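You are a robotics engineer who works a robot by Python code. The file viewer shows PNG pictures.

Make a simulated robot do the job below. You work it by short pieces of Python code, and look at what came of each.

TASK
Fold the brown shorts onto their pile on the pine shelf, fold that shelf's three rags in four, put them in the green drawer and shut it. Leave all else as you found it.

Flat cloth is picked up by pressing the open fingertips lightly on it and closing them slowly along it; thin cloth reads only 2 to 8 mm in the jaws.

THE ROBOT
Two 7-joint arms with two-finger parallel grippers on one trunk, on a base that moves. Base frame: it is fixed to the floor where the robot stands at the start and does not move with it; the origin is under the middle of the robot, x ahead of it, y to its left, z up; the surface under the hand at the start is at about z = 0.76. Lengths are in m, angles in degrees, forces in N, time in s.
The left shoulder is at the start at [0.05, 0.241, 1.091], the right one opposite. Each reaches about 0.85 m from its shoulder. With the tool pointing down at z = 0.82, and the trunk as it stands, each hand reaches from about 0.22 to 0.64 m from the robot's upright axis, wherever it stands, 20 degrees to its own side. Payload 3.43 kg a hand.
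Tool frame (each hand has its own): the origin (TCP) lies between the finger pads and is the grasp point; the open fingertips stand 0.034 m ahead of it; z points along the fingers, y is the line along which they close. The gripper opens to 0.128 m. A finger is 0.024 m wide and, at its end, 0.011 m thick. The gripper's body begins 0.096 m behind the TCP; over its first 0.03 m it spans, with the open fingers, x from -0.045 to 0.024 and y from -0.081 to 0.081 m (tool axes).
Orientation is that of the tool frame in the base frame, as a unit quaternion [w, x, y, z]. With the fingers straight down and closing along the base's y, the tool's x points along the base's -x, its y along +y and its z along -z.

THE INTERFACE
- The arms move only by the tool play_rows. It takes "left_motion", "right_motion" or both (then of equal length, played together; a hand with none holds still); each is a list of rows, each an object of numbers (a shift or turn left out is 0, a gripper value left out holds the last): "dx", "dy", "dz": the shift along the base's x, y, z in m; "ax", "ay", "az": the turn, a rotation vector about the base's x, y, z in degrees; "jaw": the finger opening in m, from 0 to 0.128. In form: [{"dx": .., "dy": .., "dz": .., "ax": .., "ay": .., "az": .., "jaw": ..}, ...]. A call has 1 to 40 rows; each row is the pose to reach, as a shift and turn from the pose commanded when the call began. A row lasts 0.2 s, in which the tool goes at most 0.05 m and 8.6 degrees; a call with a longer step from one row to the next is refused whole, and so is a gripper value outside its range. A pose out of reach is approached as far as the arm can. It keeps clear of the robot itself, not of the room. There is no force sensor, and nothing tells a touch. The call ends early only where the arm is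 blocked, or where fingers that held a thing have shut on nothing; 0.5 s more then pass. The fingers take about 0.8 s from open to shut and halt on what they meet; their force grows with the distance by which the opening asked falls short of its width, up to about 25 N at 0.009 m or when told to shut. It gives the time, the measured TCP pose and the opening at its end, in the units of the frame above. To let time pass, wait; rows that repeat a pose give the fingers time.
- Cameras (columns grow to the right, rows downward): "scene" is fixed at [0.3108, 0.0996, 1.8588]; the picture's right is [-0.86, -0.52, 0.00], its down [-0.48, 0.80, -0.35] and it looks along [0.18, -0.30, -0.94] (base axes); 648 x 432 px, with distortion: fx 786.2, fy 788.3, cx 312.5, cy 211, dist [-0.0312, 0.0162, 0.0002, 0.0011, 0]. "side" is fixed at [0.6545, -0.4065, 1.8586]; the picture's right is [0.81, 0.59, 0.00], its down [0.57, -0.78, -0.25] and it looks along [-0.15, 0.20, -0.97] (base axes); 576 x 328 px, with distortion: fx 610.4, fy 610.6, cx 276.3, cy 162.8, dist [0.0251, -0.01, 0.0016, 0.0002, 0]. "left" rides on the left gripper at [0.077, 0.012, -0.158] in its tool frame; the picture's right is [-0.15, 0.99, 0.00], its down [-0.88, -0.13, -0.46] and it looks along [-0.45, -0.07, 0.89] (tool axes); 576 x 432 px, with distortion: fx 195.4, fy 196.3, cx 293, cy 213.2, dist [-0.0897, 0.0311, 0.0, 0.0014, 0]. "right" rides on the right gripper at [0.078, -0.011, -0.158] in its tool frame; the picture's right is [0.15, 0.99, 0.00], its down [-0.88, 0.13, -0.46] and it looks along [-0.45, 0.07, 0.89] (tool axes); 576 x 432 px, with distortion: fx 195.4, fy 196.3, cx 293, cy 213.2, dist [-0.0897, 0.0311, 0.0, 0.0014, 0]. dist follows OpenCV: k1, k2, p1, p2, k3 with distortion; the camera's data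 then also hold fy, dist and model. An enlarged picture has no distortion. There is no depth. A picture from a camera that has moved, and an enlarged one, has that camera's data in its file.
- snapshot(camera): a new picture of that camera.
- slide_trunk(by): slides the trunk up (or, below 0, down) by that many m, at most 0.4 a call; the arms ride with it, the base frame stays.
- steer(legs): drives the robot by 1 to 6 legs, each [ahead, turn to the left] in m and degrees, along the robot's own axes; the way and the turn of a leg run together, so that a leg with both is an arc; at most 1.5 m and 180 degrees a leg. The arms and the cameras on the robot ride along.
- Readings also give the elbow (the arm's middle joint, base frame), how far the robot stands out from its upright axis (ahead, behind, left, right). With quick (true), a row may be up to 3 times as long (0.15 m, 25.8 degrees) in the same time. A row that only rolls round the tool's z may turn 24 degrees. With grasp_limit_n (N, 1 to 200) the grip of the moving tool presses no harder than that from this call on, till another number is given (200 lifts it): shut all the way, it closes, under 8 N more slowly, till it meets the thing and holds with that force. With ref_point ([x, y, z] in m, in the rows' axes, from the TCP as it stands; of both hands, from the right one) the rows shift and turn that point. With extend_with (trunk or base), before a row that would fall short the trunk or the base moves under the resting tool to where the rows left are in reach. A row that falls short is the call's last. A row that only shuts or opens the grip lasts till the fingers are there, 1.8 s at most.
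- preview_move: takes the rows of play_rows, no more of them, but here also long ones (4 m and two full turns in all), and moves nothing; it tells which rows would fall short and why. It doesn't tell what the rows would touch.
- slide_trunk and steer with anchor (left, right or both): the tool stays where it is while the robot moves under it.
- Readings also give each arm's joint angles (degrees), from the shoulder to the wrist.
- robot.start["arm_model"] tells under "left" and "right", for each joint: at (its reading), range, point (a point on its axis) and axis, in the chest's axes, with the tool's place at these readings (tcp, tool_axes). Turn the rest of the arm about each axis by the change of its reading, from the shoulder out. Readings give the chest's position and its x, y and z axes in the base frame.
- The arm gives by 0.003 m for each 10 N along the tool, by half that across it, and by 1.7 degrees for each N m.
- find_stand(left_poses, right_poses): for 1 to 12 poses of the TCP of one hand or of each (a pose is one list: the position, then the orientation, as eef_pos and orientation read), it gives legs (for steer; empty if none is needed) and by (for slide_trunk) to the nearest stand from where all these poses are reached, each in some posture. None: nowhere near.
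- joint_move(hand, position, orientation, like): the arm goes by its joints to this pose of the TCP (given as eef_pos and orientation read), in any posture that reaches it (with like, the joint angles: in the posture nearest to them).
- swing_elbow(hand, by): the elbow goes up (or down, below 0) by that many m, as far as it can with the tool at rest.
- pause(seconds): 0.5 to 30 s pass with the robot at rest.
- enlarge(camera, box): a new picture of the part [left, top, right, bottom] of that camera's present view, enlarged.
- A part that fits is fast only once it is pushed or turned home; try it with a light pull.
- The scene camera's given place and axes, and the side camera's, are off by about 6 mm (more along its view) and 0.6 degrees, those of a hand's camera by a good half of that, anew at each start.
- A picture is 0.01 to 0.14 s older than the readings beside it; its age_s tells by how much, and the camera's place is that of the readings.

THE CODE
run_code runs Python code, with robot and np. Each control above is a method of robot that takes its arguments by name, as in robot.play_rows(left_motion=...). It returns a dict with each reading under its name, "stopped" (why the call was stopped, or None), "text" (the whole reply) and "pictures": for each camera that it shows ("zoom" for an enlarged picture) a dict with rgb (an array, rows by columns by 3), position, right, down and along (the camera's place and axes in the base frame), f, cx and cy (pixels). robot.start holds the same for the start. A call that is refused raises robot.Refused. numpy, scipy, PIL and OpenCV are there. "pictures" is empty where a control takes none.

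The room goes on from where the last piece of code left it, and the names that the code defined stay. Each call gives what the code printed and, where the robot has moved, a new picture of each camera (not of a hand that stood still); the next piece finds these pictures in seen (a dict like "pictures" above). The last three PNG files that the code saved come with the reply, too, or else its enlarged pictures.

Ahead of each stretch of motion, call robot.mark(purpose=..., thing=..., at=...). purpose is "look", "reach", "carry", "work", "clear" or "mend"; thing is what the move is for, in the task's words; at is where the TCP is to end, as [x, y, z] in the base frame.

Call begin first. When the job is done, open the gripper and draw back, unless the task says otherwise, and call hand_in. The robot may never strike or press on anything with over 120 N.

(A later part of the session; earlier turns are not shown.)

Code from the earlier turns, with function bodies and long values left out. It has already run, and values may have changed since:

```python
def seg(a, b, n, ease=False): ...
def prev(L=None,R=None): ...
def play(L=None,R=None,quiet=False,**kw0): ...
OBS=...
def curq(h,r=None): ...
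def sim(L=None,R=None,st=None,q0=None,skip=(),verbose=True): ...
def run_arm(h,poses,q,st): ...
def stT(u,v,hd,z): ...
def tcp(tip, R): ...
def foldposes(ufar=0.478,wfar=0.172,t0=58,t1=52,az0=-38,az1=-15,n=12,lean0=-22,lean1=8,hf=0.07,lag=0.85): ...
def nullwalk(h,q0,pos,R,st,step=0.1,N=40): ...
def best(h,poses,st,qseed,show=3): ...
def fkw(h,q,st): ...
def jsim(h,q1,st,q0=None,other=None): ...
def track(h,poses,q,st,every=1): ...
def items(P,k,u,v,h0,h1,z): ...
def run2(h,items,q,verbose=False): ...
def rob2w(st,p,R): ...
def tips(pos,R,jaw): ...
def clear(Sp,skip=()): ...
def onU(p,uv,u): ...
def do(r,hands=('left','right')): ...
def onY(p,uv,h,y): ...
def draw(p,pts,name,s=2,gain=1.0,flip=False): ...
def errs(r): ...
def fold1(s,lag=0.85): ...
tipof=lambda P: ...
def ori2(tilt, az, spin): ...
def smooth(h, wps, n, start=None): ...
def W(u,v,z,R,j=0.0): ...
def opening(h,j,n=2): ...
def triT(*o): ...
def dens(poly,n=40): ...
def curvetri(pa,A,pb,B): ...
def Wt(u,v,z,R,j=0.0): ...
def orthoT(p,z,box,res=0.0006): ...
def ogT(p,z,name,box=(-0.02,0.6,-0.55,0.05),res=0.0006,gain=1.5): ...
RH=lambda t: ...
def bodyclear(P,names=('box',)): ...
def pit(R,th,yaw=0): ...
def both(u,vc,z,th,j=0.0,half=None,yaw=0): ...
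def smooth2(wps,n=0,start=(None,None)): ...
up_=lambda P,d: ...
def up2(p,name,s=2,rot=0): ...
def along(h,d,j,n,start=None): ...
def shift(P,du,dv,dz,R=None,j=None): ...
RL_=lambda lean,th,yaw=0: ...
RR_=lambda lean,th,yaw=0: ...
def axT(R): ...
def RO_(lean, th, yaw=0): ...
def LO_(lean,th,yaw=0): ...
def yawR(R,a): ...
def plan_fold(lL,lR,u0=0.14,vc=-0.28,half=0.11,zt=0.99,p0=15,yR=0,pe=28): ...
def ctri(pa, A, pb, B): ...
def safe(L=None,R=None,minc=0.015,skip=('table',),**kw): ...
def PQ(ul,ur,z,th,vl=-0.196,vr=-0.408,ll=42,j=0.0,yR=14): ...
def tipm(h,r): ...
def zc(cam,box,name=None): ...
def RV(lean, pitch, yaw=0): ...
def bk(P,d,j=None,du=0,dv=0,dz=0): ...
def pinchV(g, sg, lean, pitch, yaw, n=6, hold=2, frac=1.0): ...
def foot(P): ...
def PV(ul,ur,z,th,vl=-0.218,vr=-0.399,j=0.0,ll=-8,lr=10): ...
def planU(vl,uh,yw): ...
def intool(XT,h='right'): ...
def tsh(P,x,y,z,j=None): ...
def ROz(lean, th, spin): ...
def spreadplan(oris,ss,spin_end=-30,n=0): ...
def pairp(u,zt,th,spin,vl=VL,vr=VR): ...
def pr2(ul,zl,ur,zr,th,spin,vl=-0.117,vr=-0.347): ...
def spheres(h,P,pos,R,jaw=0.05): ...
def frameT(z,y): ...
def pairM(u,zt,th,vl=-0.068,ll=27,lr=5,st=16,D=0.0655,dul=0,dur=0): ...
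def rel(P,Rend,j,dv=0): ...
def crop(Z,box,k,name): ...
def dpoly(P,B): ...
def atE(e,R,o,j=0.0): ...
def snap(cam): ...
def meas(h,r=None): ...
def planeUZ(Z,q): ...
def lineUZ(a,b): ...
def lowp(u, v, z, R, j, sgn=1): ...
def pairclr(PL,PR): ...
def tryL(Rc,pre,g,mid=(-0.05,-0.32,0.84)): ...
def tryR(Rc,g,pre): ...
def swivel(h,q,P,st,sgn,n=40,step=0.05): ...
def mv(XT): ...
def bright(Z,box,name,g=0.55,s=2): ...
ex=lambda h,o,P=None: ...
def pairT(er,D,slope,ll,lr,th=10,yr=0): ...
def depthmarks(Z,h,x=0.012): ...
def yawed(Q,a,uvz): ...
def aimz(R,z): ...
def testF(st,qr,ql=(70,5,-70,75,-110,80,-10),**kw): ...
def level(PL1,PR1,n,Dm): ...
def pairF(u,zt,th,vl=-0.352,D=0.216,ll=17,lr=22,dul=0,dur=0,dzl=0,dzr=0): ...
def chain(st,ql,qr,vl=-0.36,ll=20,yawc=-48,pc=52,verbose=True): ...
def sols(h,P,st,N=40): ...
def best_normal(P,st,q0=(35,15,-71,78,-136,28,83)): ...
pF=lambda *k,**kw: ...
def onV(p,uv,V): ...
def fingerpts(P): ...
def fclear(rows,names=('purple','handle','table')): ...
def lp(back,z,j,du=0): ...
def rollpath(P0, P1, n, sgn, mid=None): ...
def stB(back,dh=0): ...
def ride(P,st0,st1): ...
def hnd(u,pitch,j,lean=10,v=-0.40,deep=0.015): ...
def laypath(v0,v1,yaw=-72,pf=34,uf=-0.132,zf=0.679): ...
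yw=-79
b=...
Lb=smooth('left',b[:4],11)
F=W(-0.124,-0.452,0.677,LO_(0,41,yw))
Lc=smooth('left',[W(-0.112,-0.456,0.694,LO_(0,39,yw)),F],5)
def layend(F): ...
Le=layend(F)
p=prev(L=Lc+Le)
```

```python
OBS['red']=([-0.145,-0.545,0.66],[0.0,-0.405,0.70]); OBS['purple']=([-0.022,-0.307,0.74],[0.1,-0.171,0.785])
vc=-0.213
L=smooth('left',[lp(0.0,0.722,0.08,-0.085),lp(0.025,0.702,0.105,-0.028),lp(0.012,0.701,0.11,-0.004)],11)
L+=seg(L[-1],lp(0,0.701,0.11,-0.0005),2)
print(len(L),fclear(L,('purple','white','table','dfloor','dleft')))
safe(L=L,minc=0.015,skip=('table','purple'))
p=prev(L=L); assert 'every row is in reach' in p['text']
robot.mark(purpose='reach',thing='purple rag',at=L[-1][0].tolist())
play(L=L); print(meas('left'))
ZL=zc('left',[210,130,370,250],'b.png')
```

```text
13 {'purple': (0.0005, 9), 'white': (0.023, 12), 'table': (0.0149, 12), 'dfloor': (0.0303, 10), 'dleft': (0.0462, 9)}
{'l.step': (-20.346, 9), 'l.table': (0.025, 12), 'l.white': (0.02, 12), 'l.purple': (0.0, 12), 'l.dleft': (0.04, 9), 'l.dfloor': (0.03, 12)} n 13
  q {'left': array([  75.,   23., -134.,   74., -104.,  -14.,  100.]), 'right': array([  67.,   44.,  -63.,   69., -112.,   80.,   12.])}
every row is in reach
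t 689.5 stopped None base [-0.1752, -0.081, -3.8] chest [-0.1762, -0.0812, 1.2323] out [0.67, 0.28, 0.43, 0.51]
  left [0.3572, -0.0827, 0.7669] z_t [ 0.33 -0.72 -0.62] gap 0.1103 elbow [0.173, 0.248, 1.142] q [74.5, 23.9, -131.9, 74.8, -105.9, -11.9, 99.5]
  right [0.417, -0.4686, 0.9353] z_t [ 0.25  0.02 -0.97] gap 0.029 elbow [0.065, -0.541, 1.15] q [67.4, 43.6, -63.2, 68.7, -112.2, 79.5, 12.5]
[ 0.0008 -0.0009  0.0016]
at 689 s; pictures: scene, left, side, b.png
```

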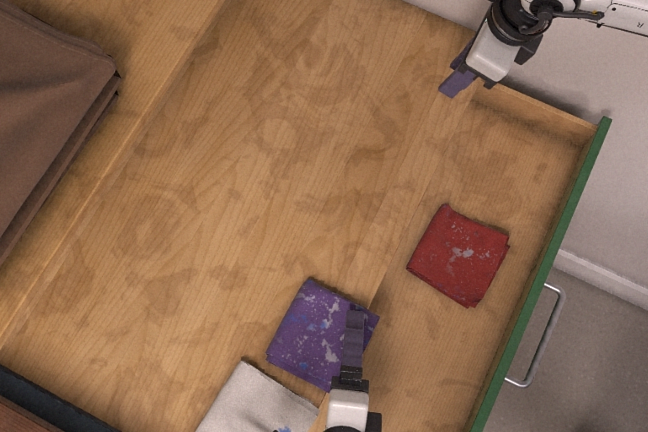

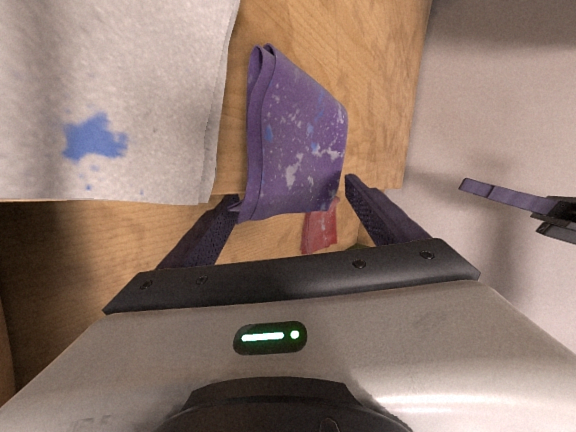

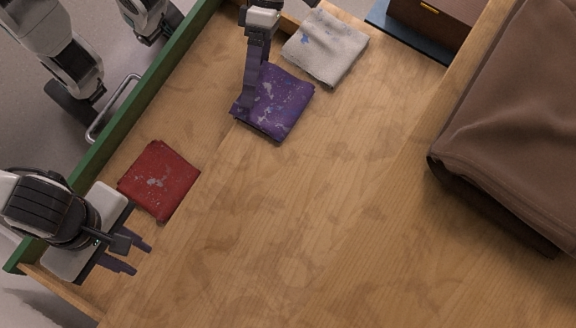

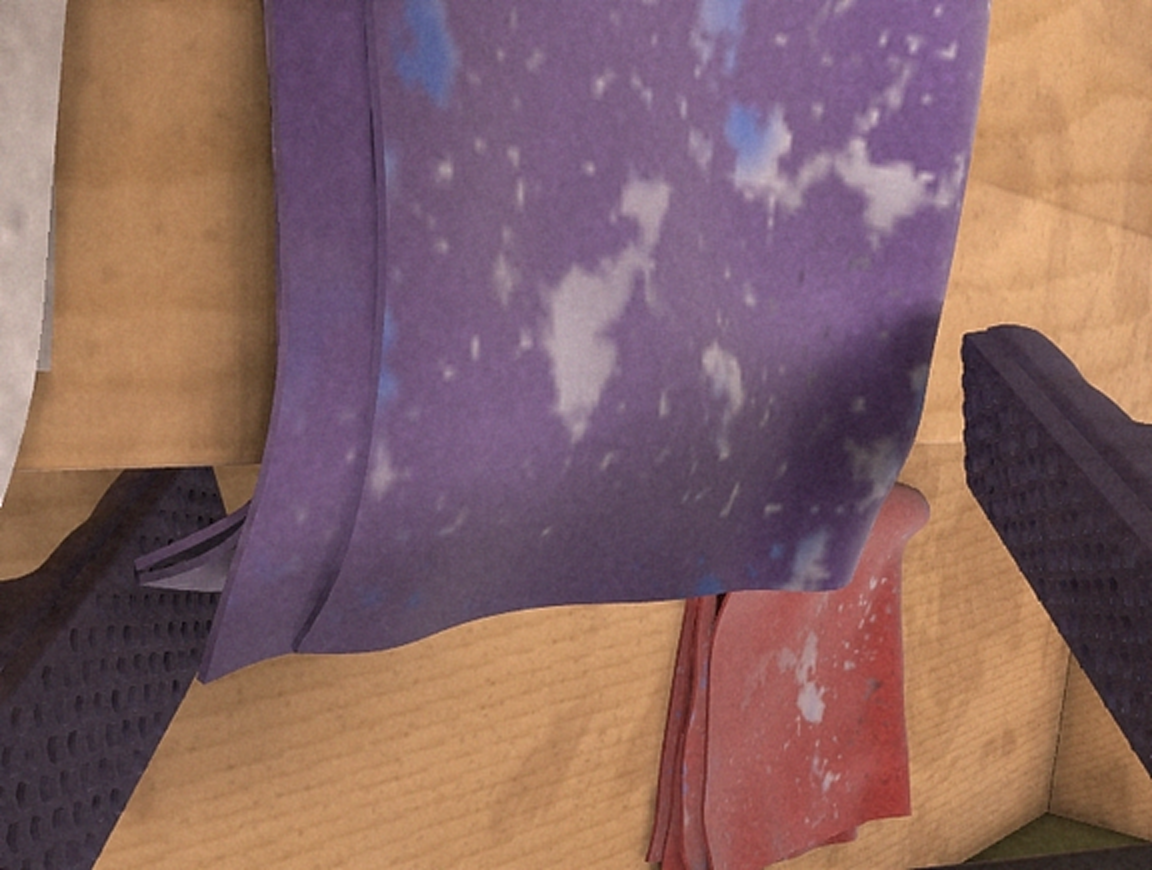

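```python
L=[lp(0,0.708,0.104,-0.002),lp(0,0.716,0.096,-0.004),lp(0,0.724,0.087,-0.0065),lp(0,0.732,0.077,-0.008),lp(0,0.740,0.066,-0.0085),lp(0,0.747,0.056,-0.008),lp(0,0.754,0.046,-0.007),lp(0,0.759,0.038,-0.005),lp(0,0.762,0.032,-0.003)]
safe(L=L,minc=0.012,skip=('table','purple'))
play(L=L); print(meas('left'))
ZL=zc('left',[230,150,350,240],'b.png')
```

```text
{'l.table': (0.026, 0), 'l.white': (0.019, 8), 'l.purple': (-0.012, 7), 'l.dfloor': (0.037, 0)} n 9
  q {'left': array([  77.,   31., -129.,   84., -105.,   -8.,   94.]), 'right': array([  67.,   44.,  -63.,   69., -112.,   80.,   12.])}
t 691.6 stopped None base [-0.1752, -0.081, -3.8] chest [-0.1762, -0.0813, 1.2323] out [0.67, 0.28, 0.47, 0.51]
  left [0.3442, -0.0607, 0.7968] z_t [ 0.32 -0.72 -0.62] gap 0.0322 elbow [0.162, 0.288, 1.159] q [77.0, 32.0, -128.5, 84.7, -104.0, -7.5, 93.0]
  right [0.417, -0.4688, 0.9352] z_t [ 0.25  0.02 -0.97] gap 0.029 elbow [0.065, -0.541, 1.15] q [67.4, 43.6, -63.1, 68.7, -112.2, 79.5, 12.5]
[ 0.0002 -0.0006  0.0013]
at 692 s; pictures: scene, left, side, b.png
```

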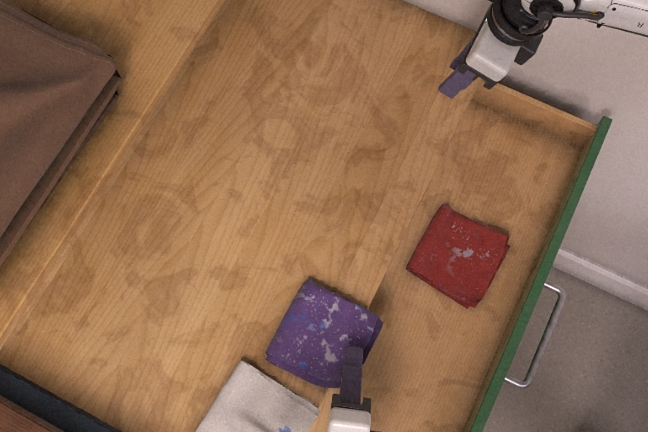

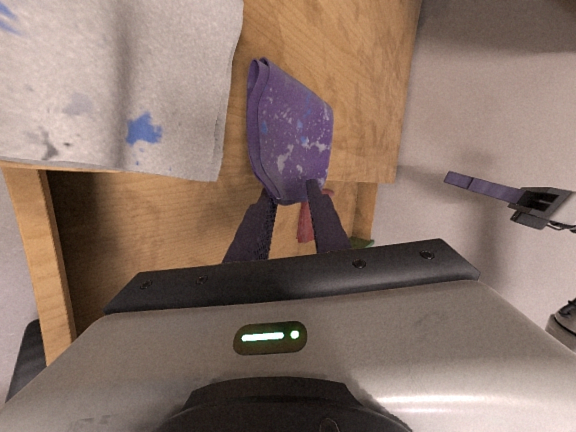

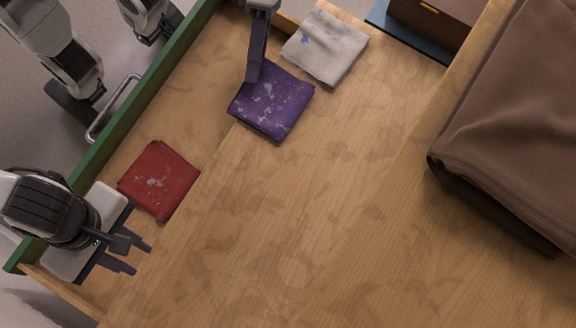

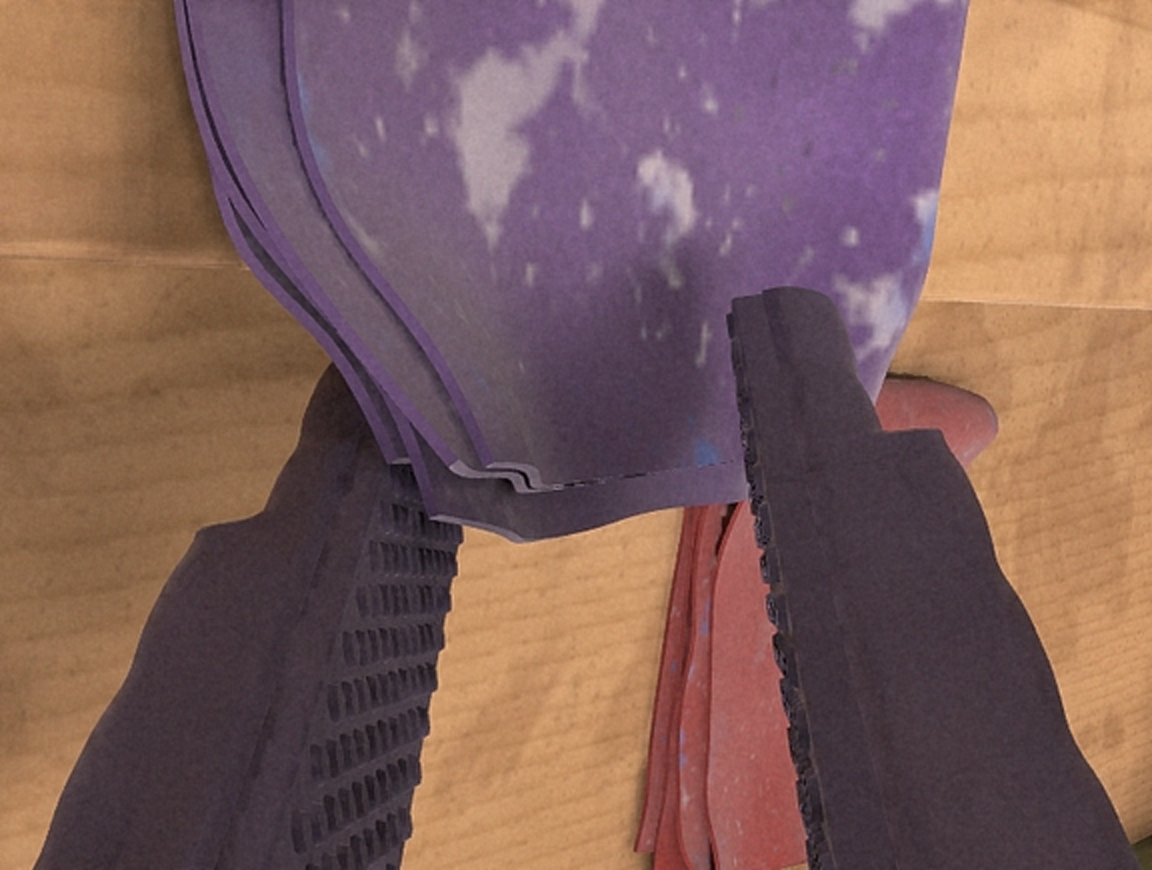

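```python
L=[lp(-0.001,0.7625,0.026,-0.001),lp(-0.002,0.763,0.019,0.0005),lp(-0.002,0.7635,0.012,0.001),lp(-0.002,0.764,0.006,0.0005),lp(-0.002,0.7645,0.0,0.0005),lp(-0.002,0.765,0.0,0.0),lp(-0.002,0.765,0.0,0.0)]
play(L=L); print(meas('left'))
ZL=zc('left',[230,150,350,240],'b.png')
OBS.pop('purple')
def carry(v0,vf):
    a=[W(-0.025,v0-0.008,0.80,LO_(0,50,-71)),W(-0.062,v0+(vf-0.035-v0)*0.6,0.825,LO_(0,46,-75)),W(-0.098,vf-0.035,0.803,LO_(0,42,yw))]
    b=[W(-0.07,vf-0.052,0.768,LO_(0,42,yw)),W(-0.075,vf-0.03,0.737,LO_(0,40,yw)),W(-0.094,vf-0.01,0.713,LO_(0,38,yw))]
    F=W(-0.124,vf,0.677,LO_(0,41,yw)); c=[W(-0.112,vf-0.004,0.694,LO_(0,39,yw)),F]
    La=smooth('left',a,11); Lb=smooth('left',b,9,start=a[-1]); Lc=smooth('left',c,5,start=b[-1])
    return La,Lb,Lc,F
La,Lb,Lc,F=carry(-0.215,-0.30)
q,d=sim(L=La+Lb+Lc+layend(F)); p=prev(L=La+Lb+Lc+layend(F))
```

```text
t 693.1 stopped None base [-0.1752, -0.081, -3.8] chest [-0.1764, -0.0813, 1.2323] out [0.67, 0.28, 0.46, 0.51]
  left [0.3448, -0.0538, 0.7886] z_t [ 0.33 -0.72 -0.61] gap 0.0046 elbow [0.163, 0.285, 1.159] q [77.1, 31.2, -131.1, 83.1, -105.2, -10.5, 95.0]
  right [0.4169, -0.4688, 0.9353] z_t [ 0.25  0.02 -0.97] gap 0.029 elbow [0.065, -0.541, 1.15] q [67.4, 43.6, -63.1, 68.7, -112.2, 79.5, 12.5]
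[ 0.001  -0.0011  0.0027]
{'l.white': (0.025, 0), 'l.dfront': (0.018, 27), 'l.dleft': (0.036, 29), 'l.dfloor': (0.006, 25)} n 31
  q {'left': array([  64.,   38., -113.,   97., -124.,   15.,   95.]), 'right': array([  67.,   44.,  -63.,   69., -112.,   80.,   12.])}
every row is in reach
at 693 s; pictures: scene, left, side, b.png
```

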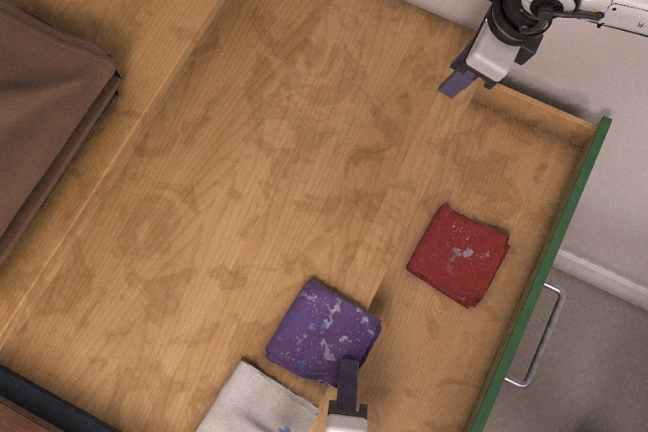

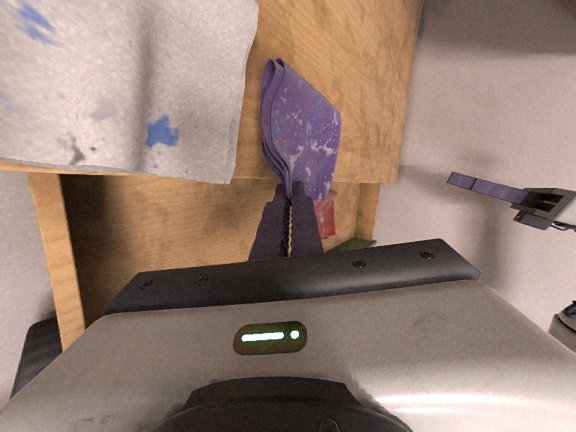

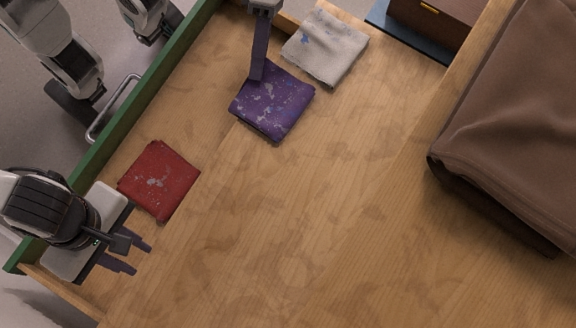

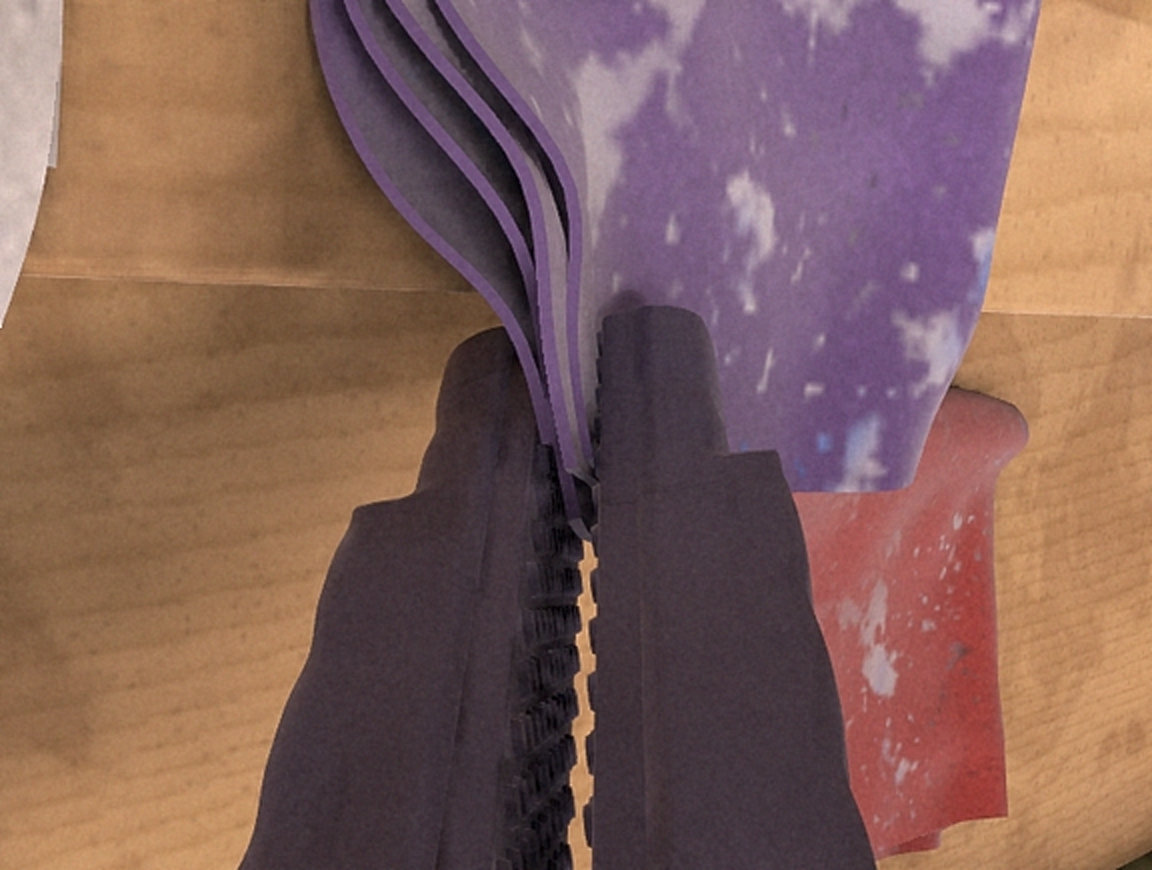

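```python
robot.mark(purpose='carry',thing='purple rag',at=F[0].tolist())
play(L=La+[La[-1]]+Lb); print(meas('left'))
ZL=zc('left',[190,60,410,225],'a.png'); ZD=zc('side',[110,50,290,170],'c.png')
```

```text
t 697.7 stopped None base [-0.1752, -0.081, -3.8] chest [-0.1762, -0.0813, 1.232] out [0.67, 0.28, 0.4, 0.51]
  left [0.2748, -0.1585, 0.7413] z_t [ 0.16 -0.6  -0.79] gap 0.0046 elbow [0.161, 0.22, 1.094] q [64.1, 18.9, -112.1, 79.9, -115.5, 19.7, 94.2]
  right [0.4169, -0.4688, 0.9352] z_t [ 0.25  0.02 -0.97] gap 0.029 elbow [0.065, -0.541, 1.15] q [67.4, 43.6, -63.1, 68.7, -112.1, 79.5, 12.5]
[ 0.0008 -0.0005  0.0015]
at 698 s; pictures: scene, left, side, a.png, c.png
```

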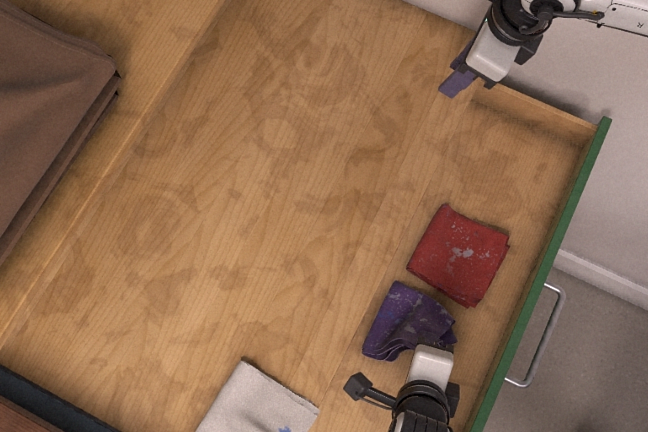

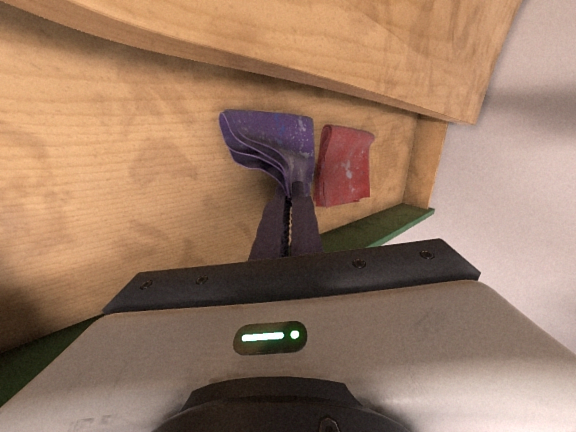

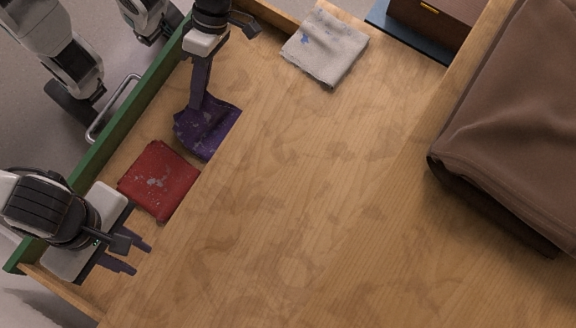

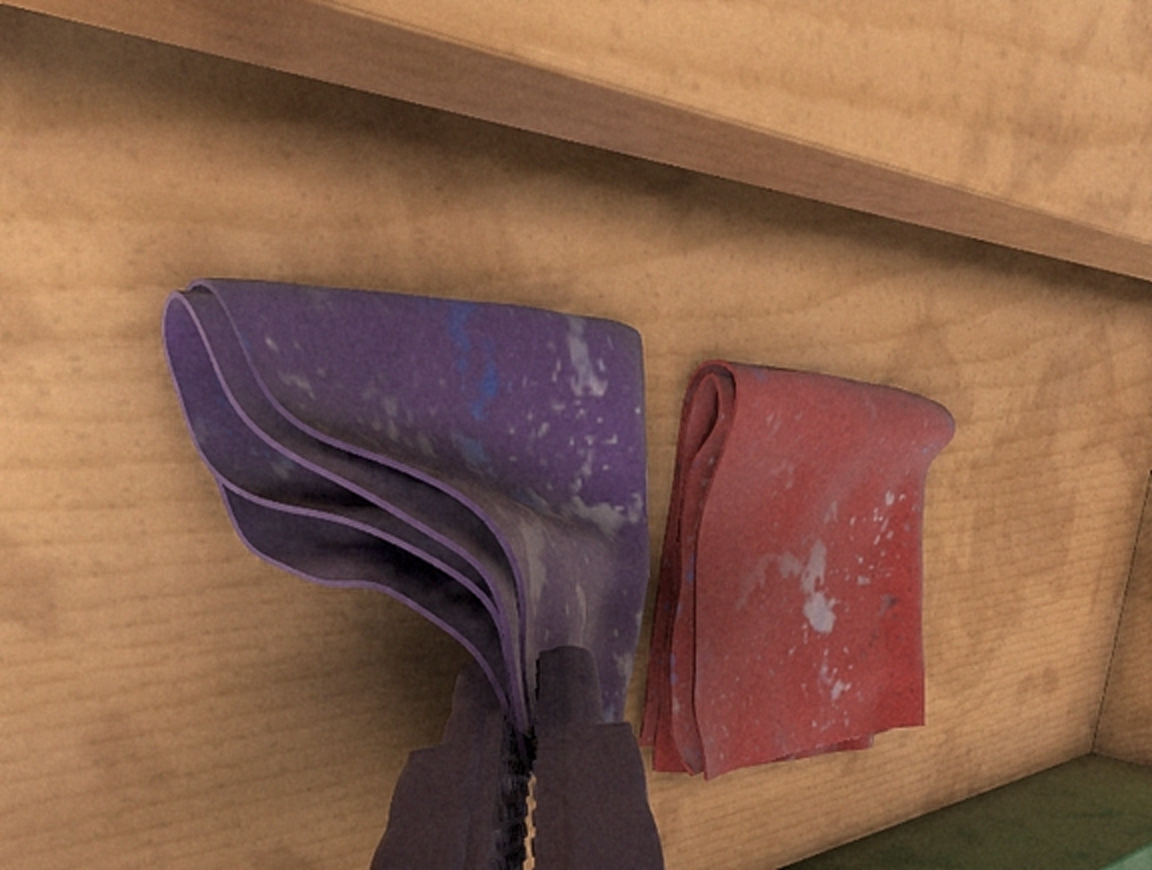

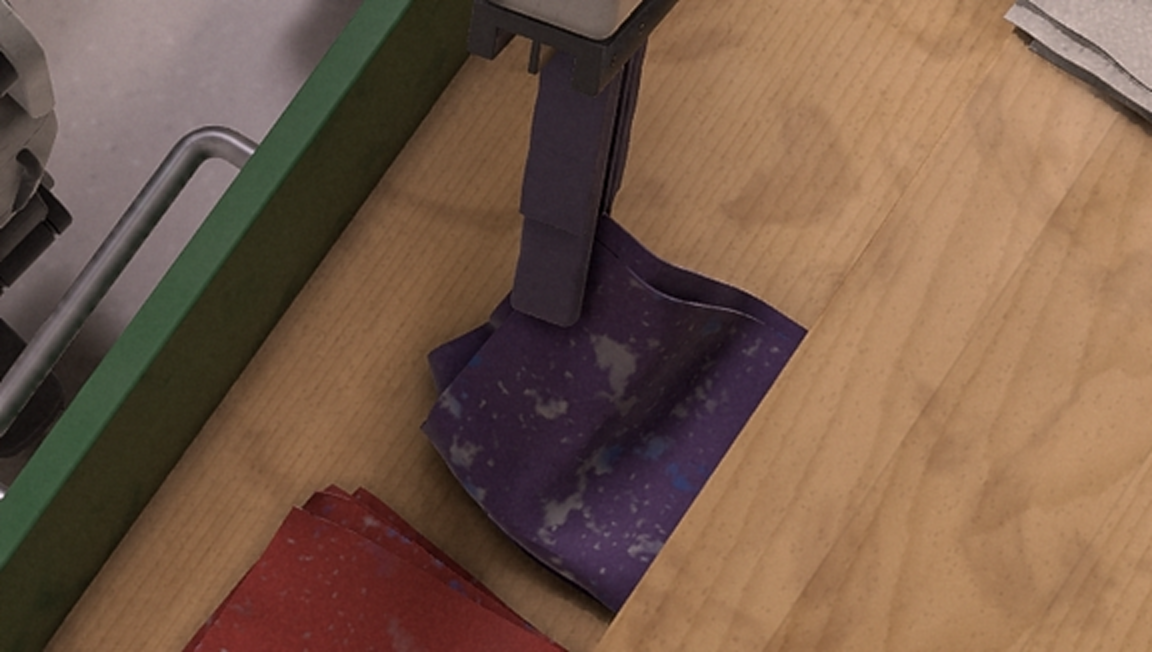

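```python
ZS=zc('scene',[350,270,485,370],'a.png'); ZR=zc('right',[60,170,200,275],'b.png'); ZD=zc('side',[165,85,245,165],'c.png')
```

```text
at 698 s; pictures: a.png, b.png, c.png
```

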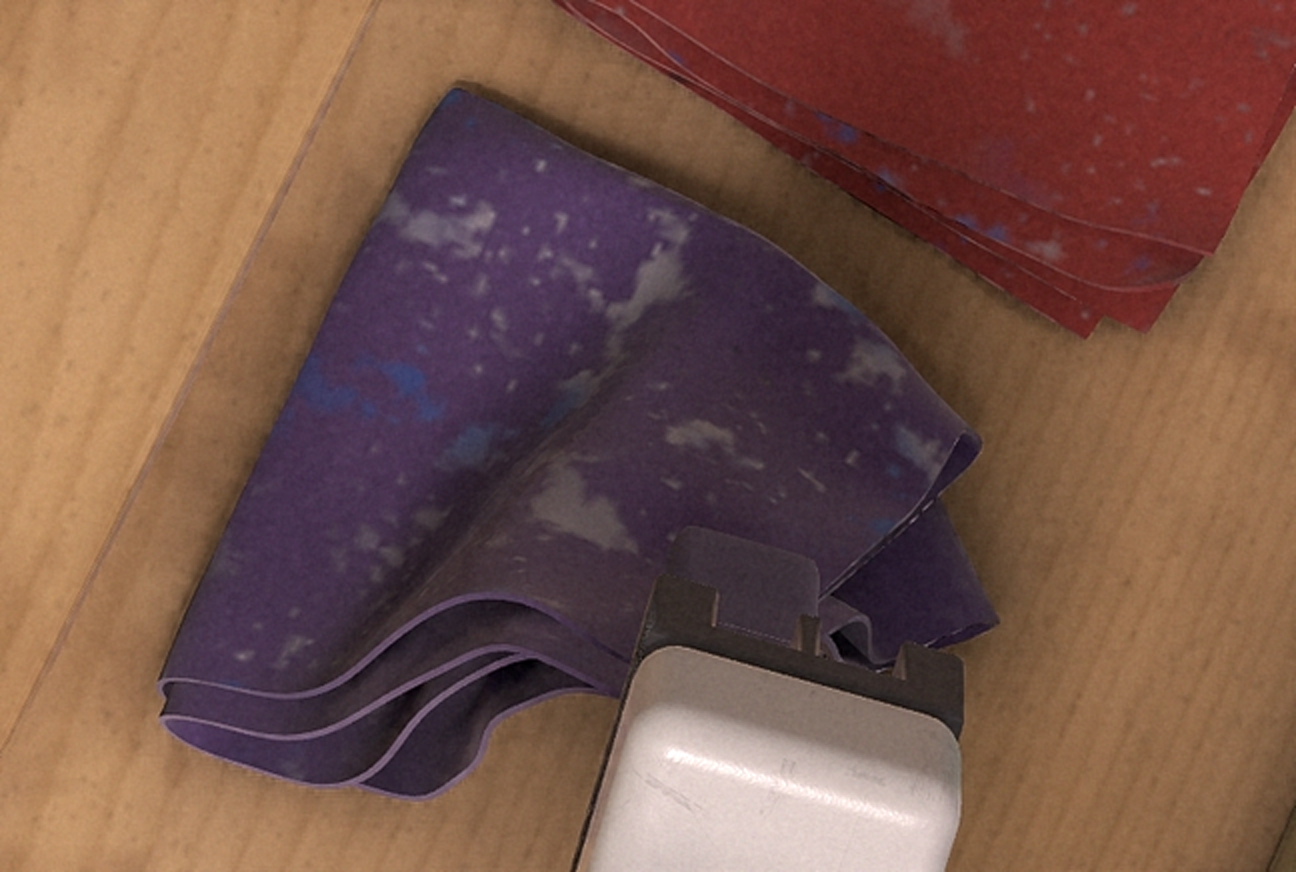

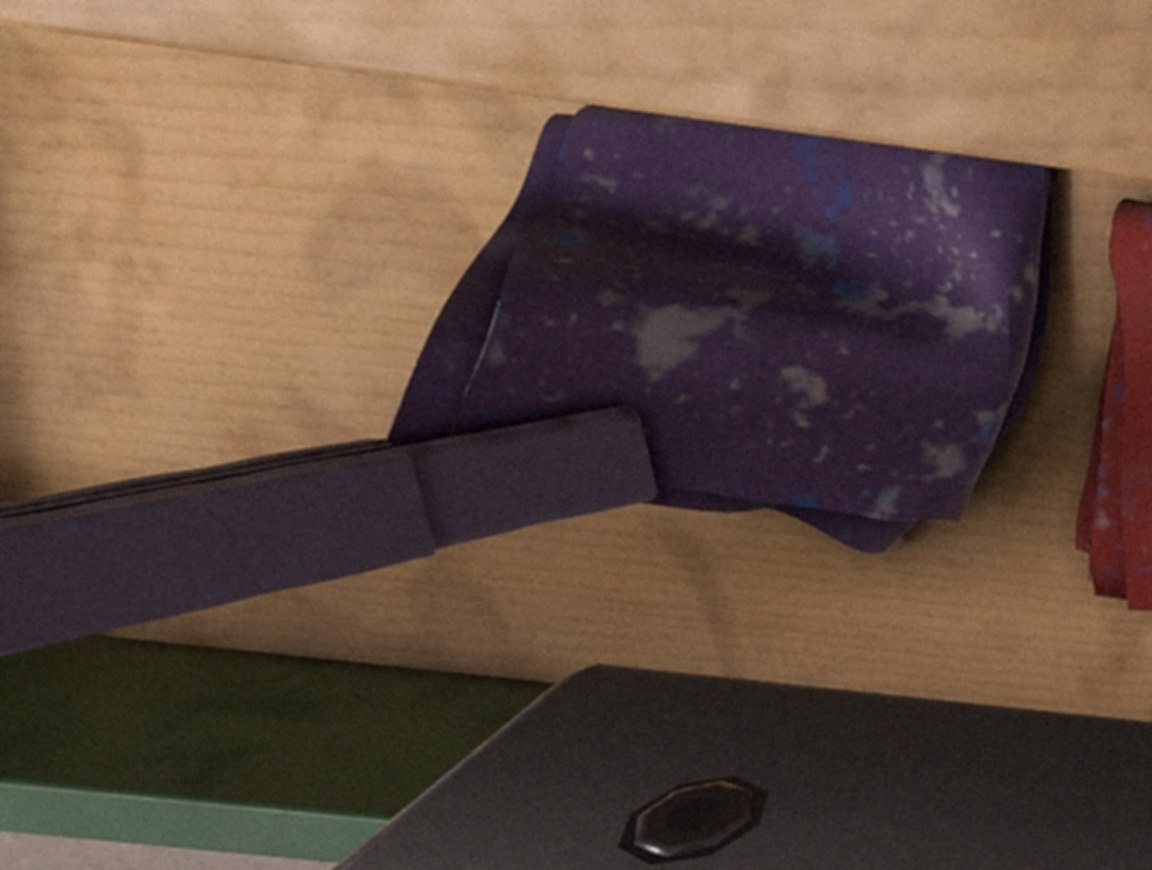

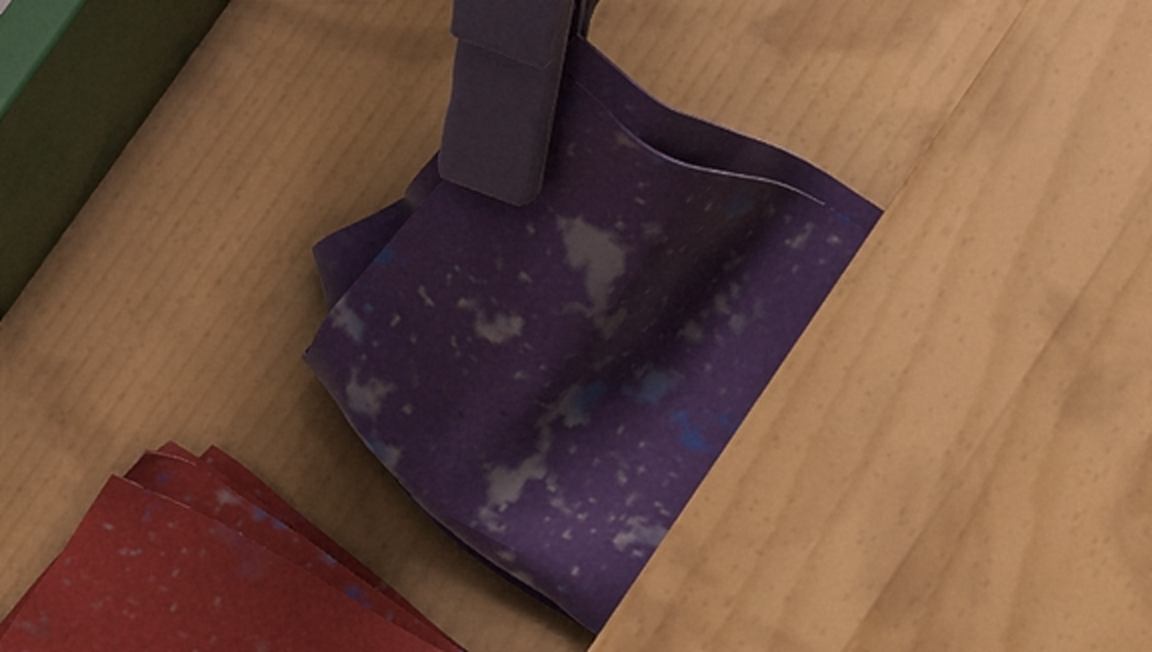

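```python
print(meas('left'))
print(OBS.keys() if isinstance(OBS,dict) else OBS)
```

```text
[ 0.0008 -0.0005  0.0015]
dict_keys(['table', 'shelf', 'wallR', 'wallB', 'box', 'blueshelf', 'pile', 'white', 'dfront', 'dhandle', 'dleft', 'dright', 'dfloor', 'red'])
at 698 s; pictures: none, as the robot has not moved
```

```python
from PIL import Image
for c in ['scene','side','left']:
    p=robot.snapshot(camera=c)['pictures'][c]
    Image.fromarray(p['rgb']).resize((p['rgb'].shape[1]*2,p['rgb'].shape[0]*2),Image.LANCZOS).save(c+'.png')
print(OBS)
```

```text
{'table': ([0.001, -0.8, 0.733], [0.6, 0, 0.76]), 'shelf': ([0.282, -0.8, 1.1], [0.6, 0.01, 1.12]), 'wallR': ([-2, -2, 0], [2, -0.797, 3]), 'wallB': ([0.6, -2, 0], [2, 2, 3]), 'box': ([0.116, 0.026, 0.6], [0.48, 0.2, 0.891]), 'blueshelf': ([0.36, 0.01, 1.04], [0.6, 0.9, 1.17]), 'pile': ([0.305, -0.34, 1.11], [0.58, -0.02, 1.185]), 'white': ([-0.002, -0.158, 0.76], [0.135, -0.028, 0.797]), 'dfront': ([-0.213, -0.762, 0.64], [-0.197, -0.03, 0.738]), 'dhandle': ([-0.258, -0.487, 0.685], [-0.213, -0.313, 0.7]), 'dleft': ([-0.2, -0.058, 0.64], [0.01, -0.044, 0.726]), 'dright': ([-0.2, -0.75, 0.64], [0.01, -0.735, 0.726]), 'dfloor': ([-0.2, -0.75, 0.64], [0.3, -0.044, 0.662]), 'red': ([-0.145, -0.545, 0.66], [0.0, -0.405, 0.7])}
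at 698 s; pictures: scene.png, side.png, left.png
```

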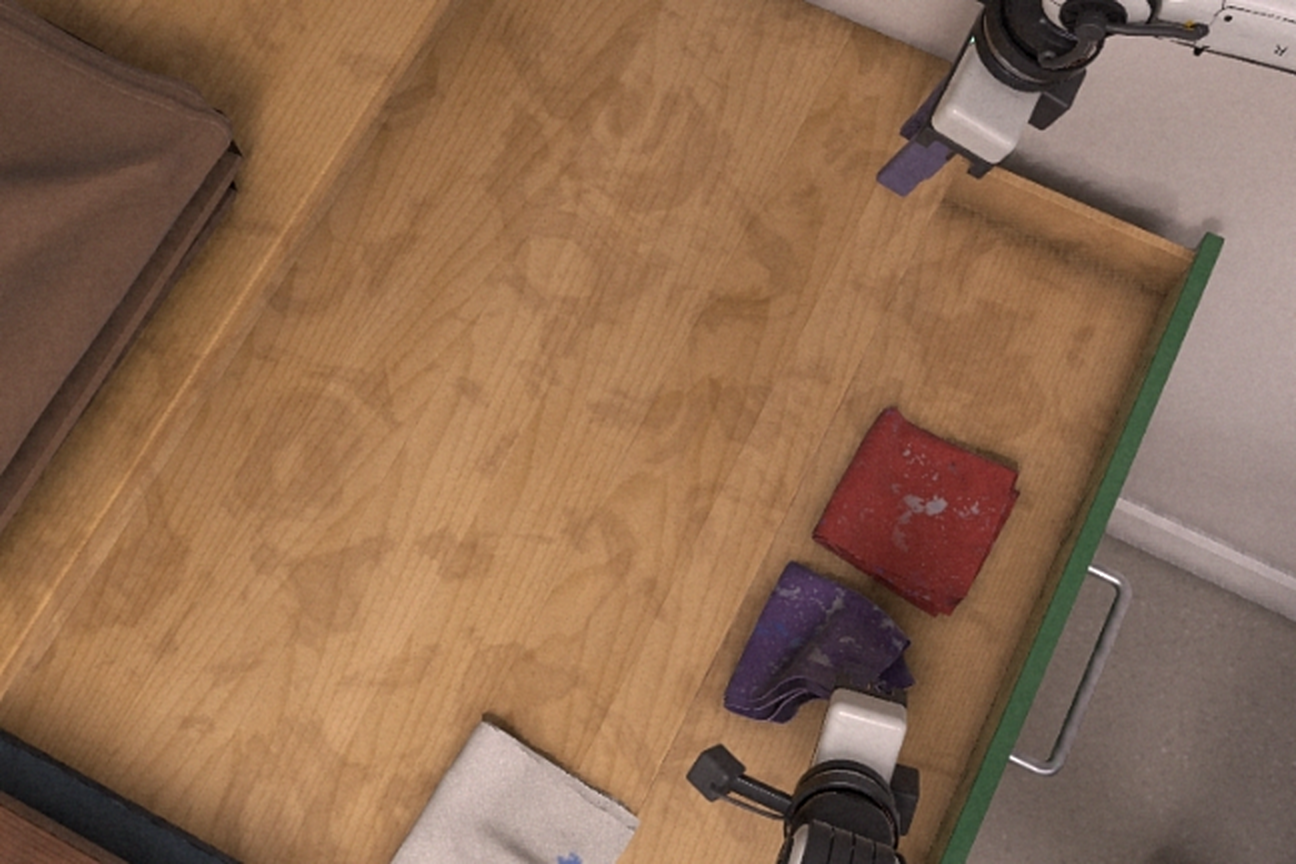

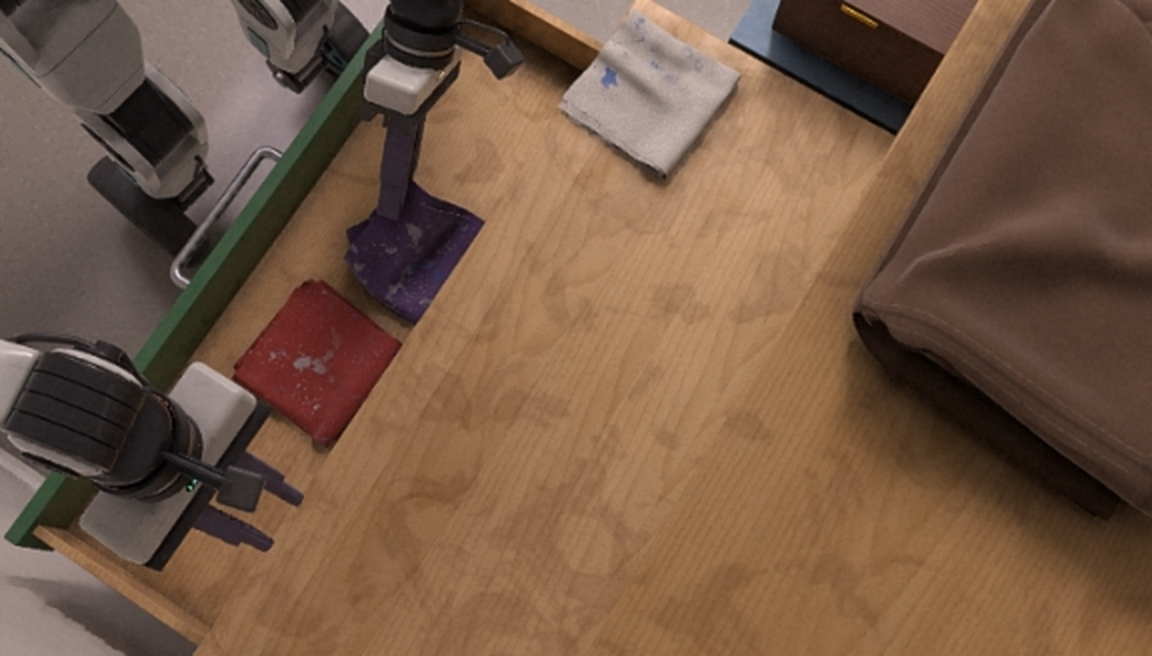

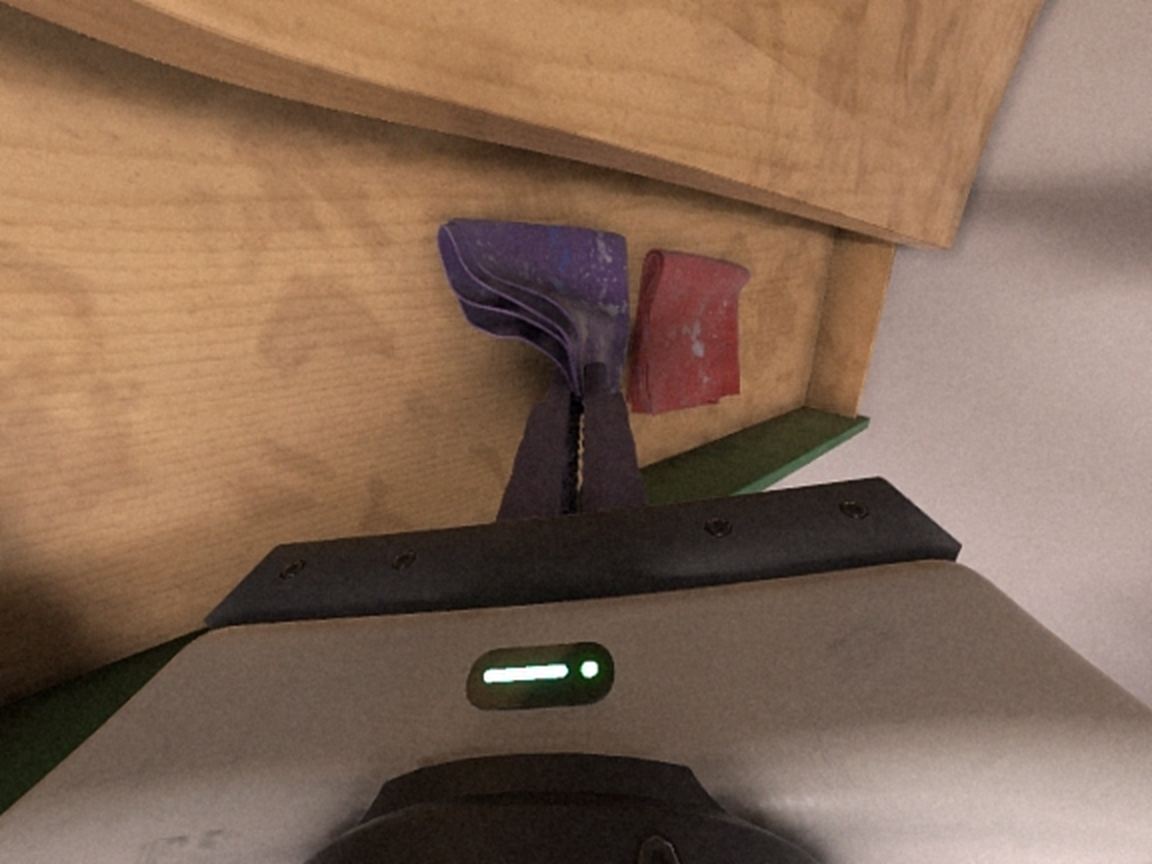

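```python
Za=zc('scene',[340,255,490,375],'a.png'); Zb=zc('side',[150,70,270,175],'b.png'); Zl=zc('left',[200,90,340,215],'c.png')
print(Za['rgb'].shape,Zb['rgb'].shape,Zl['rgb'].shape)
```

```text
(436, 648, 3) (326, 576, 3) (435, 576, 3)
at 698 s; pictures: a.png, b.png, c.png
```

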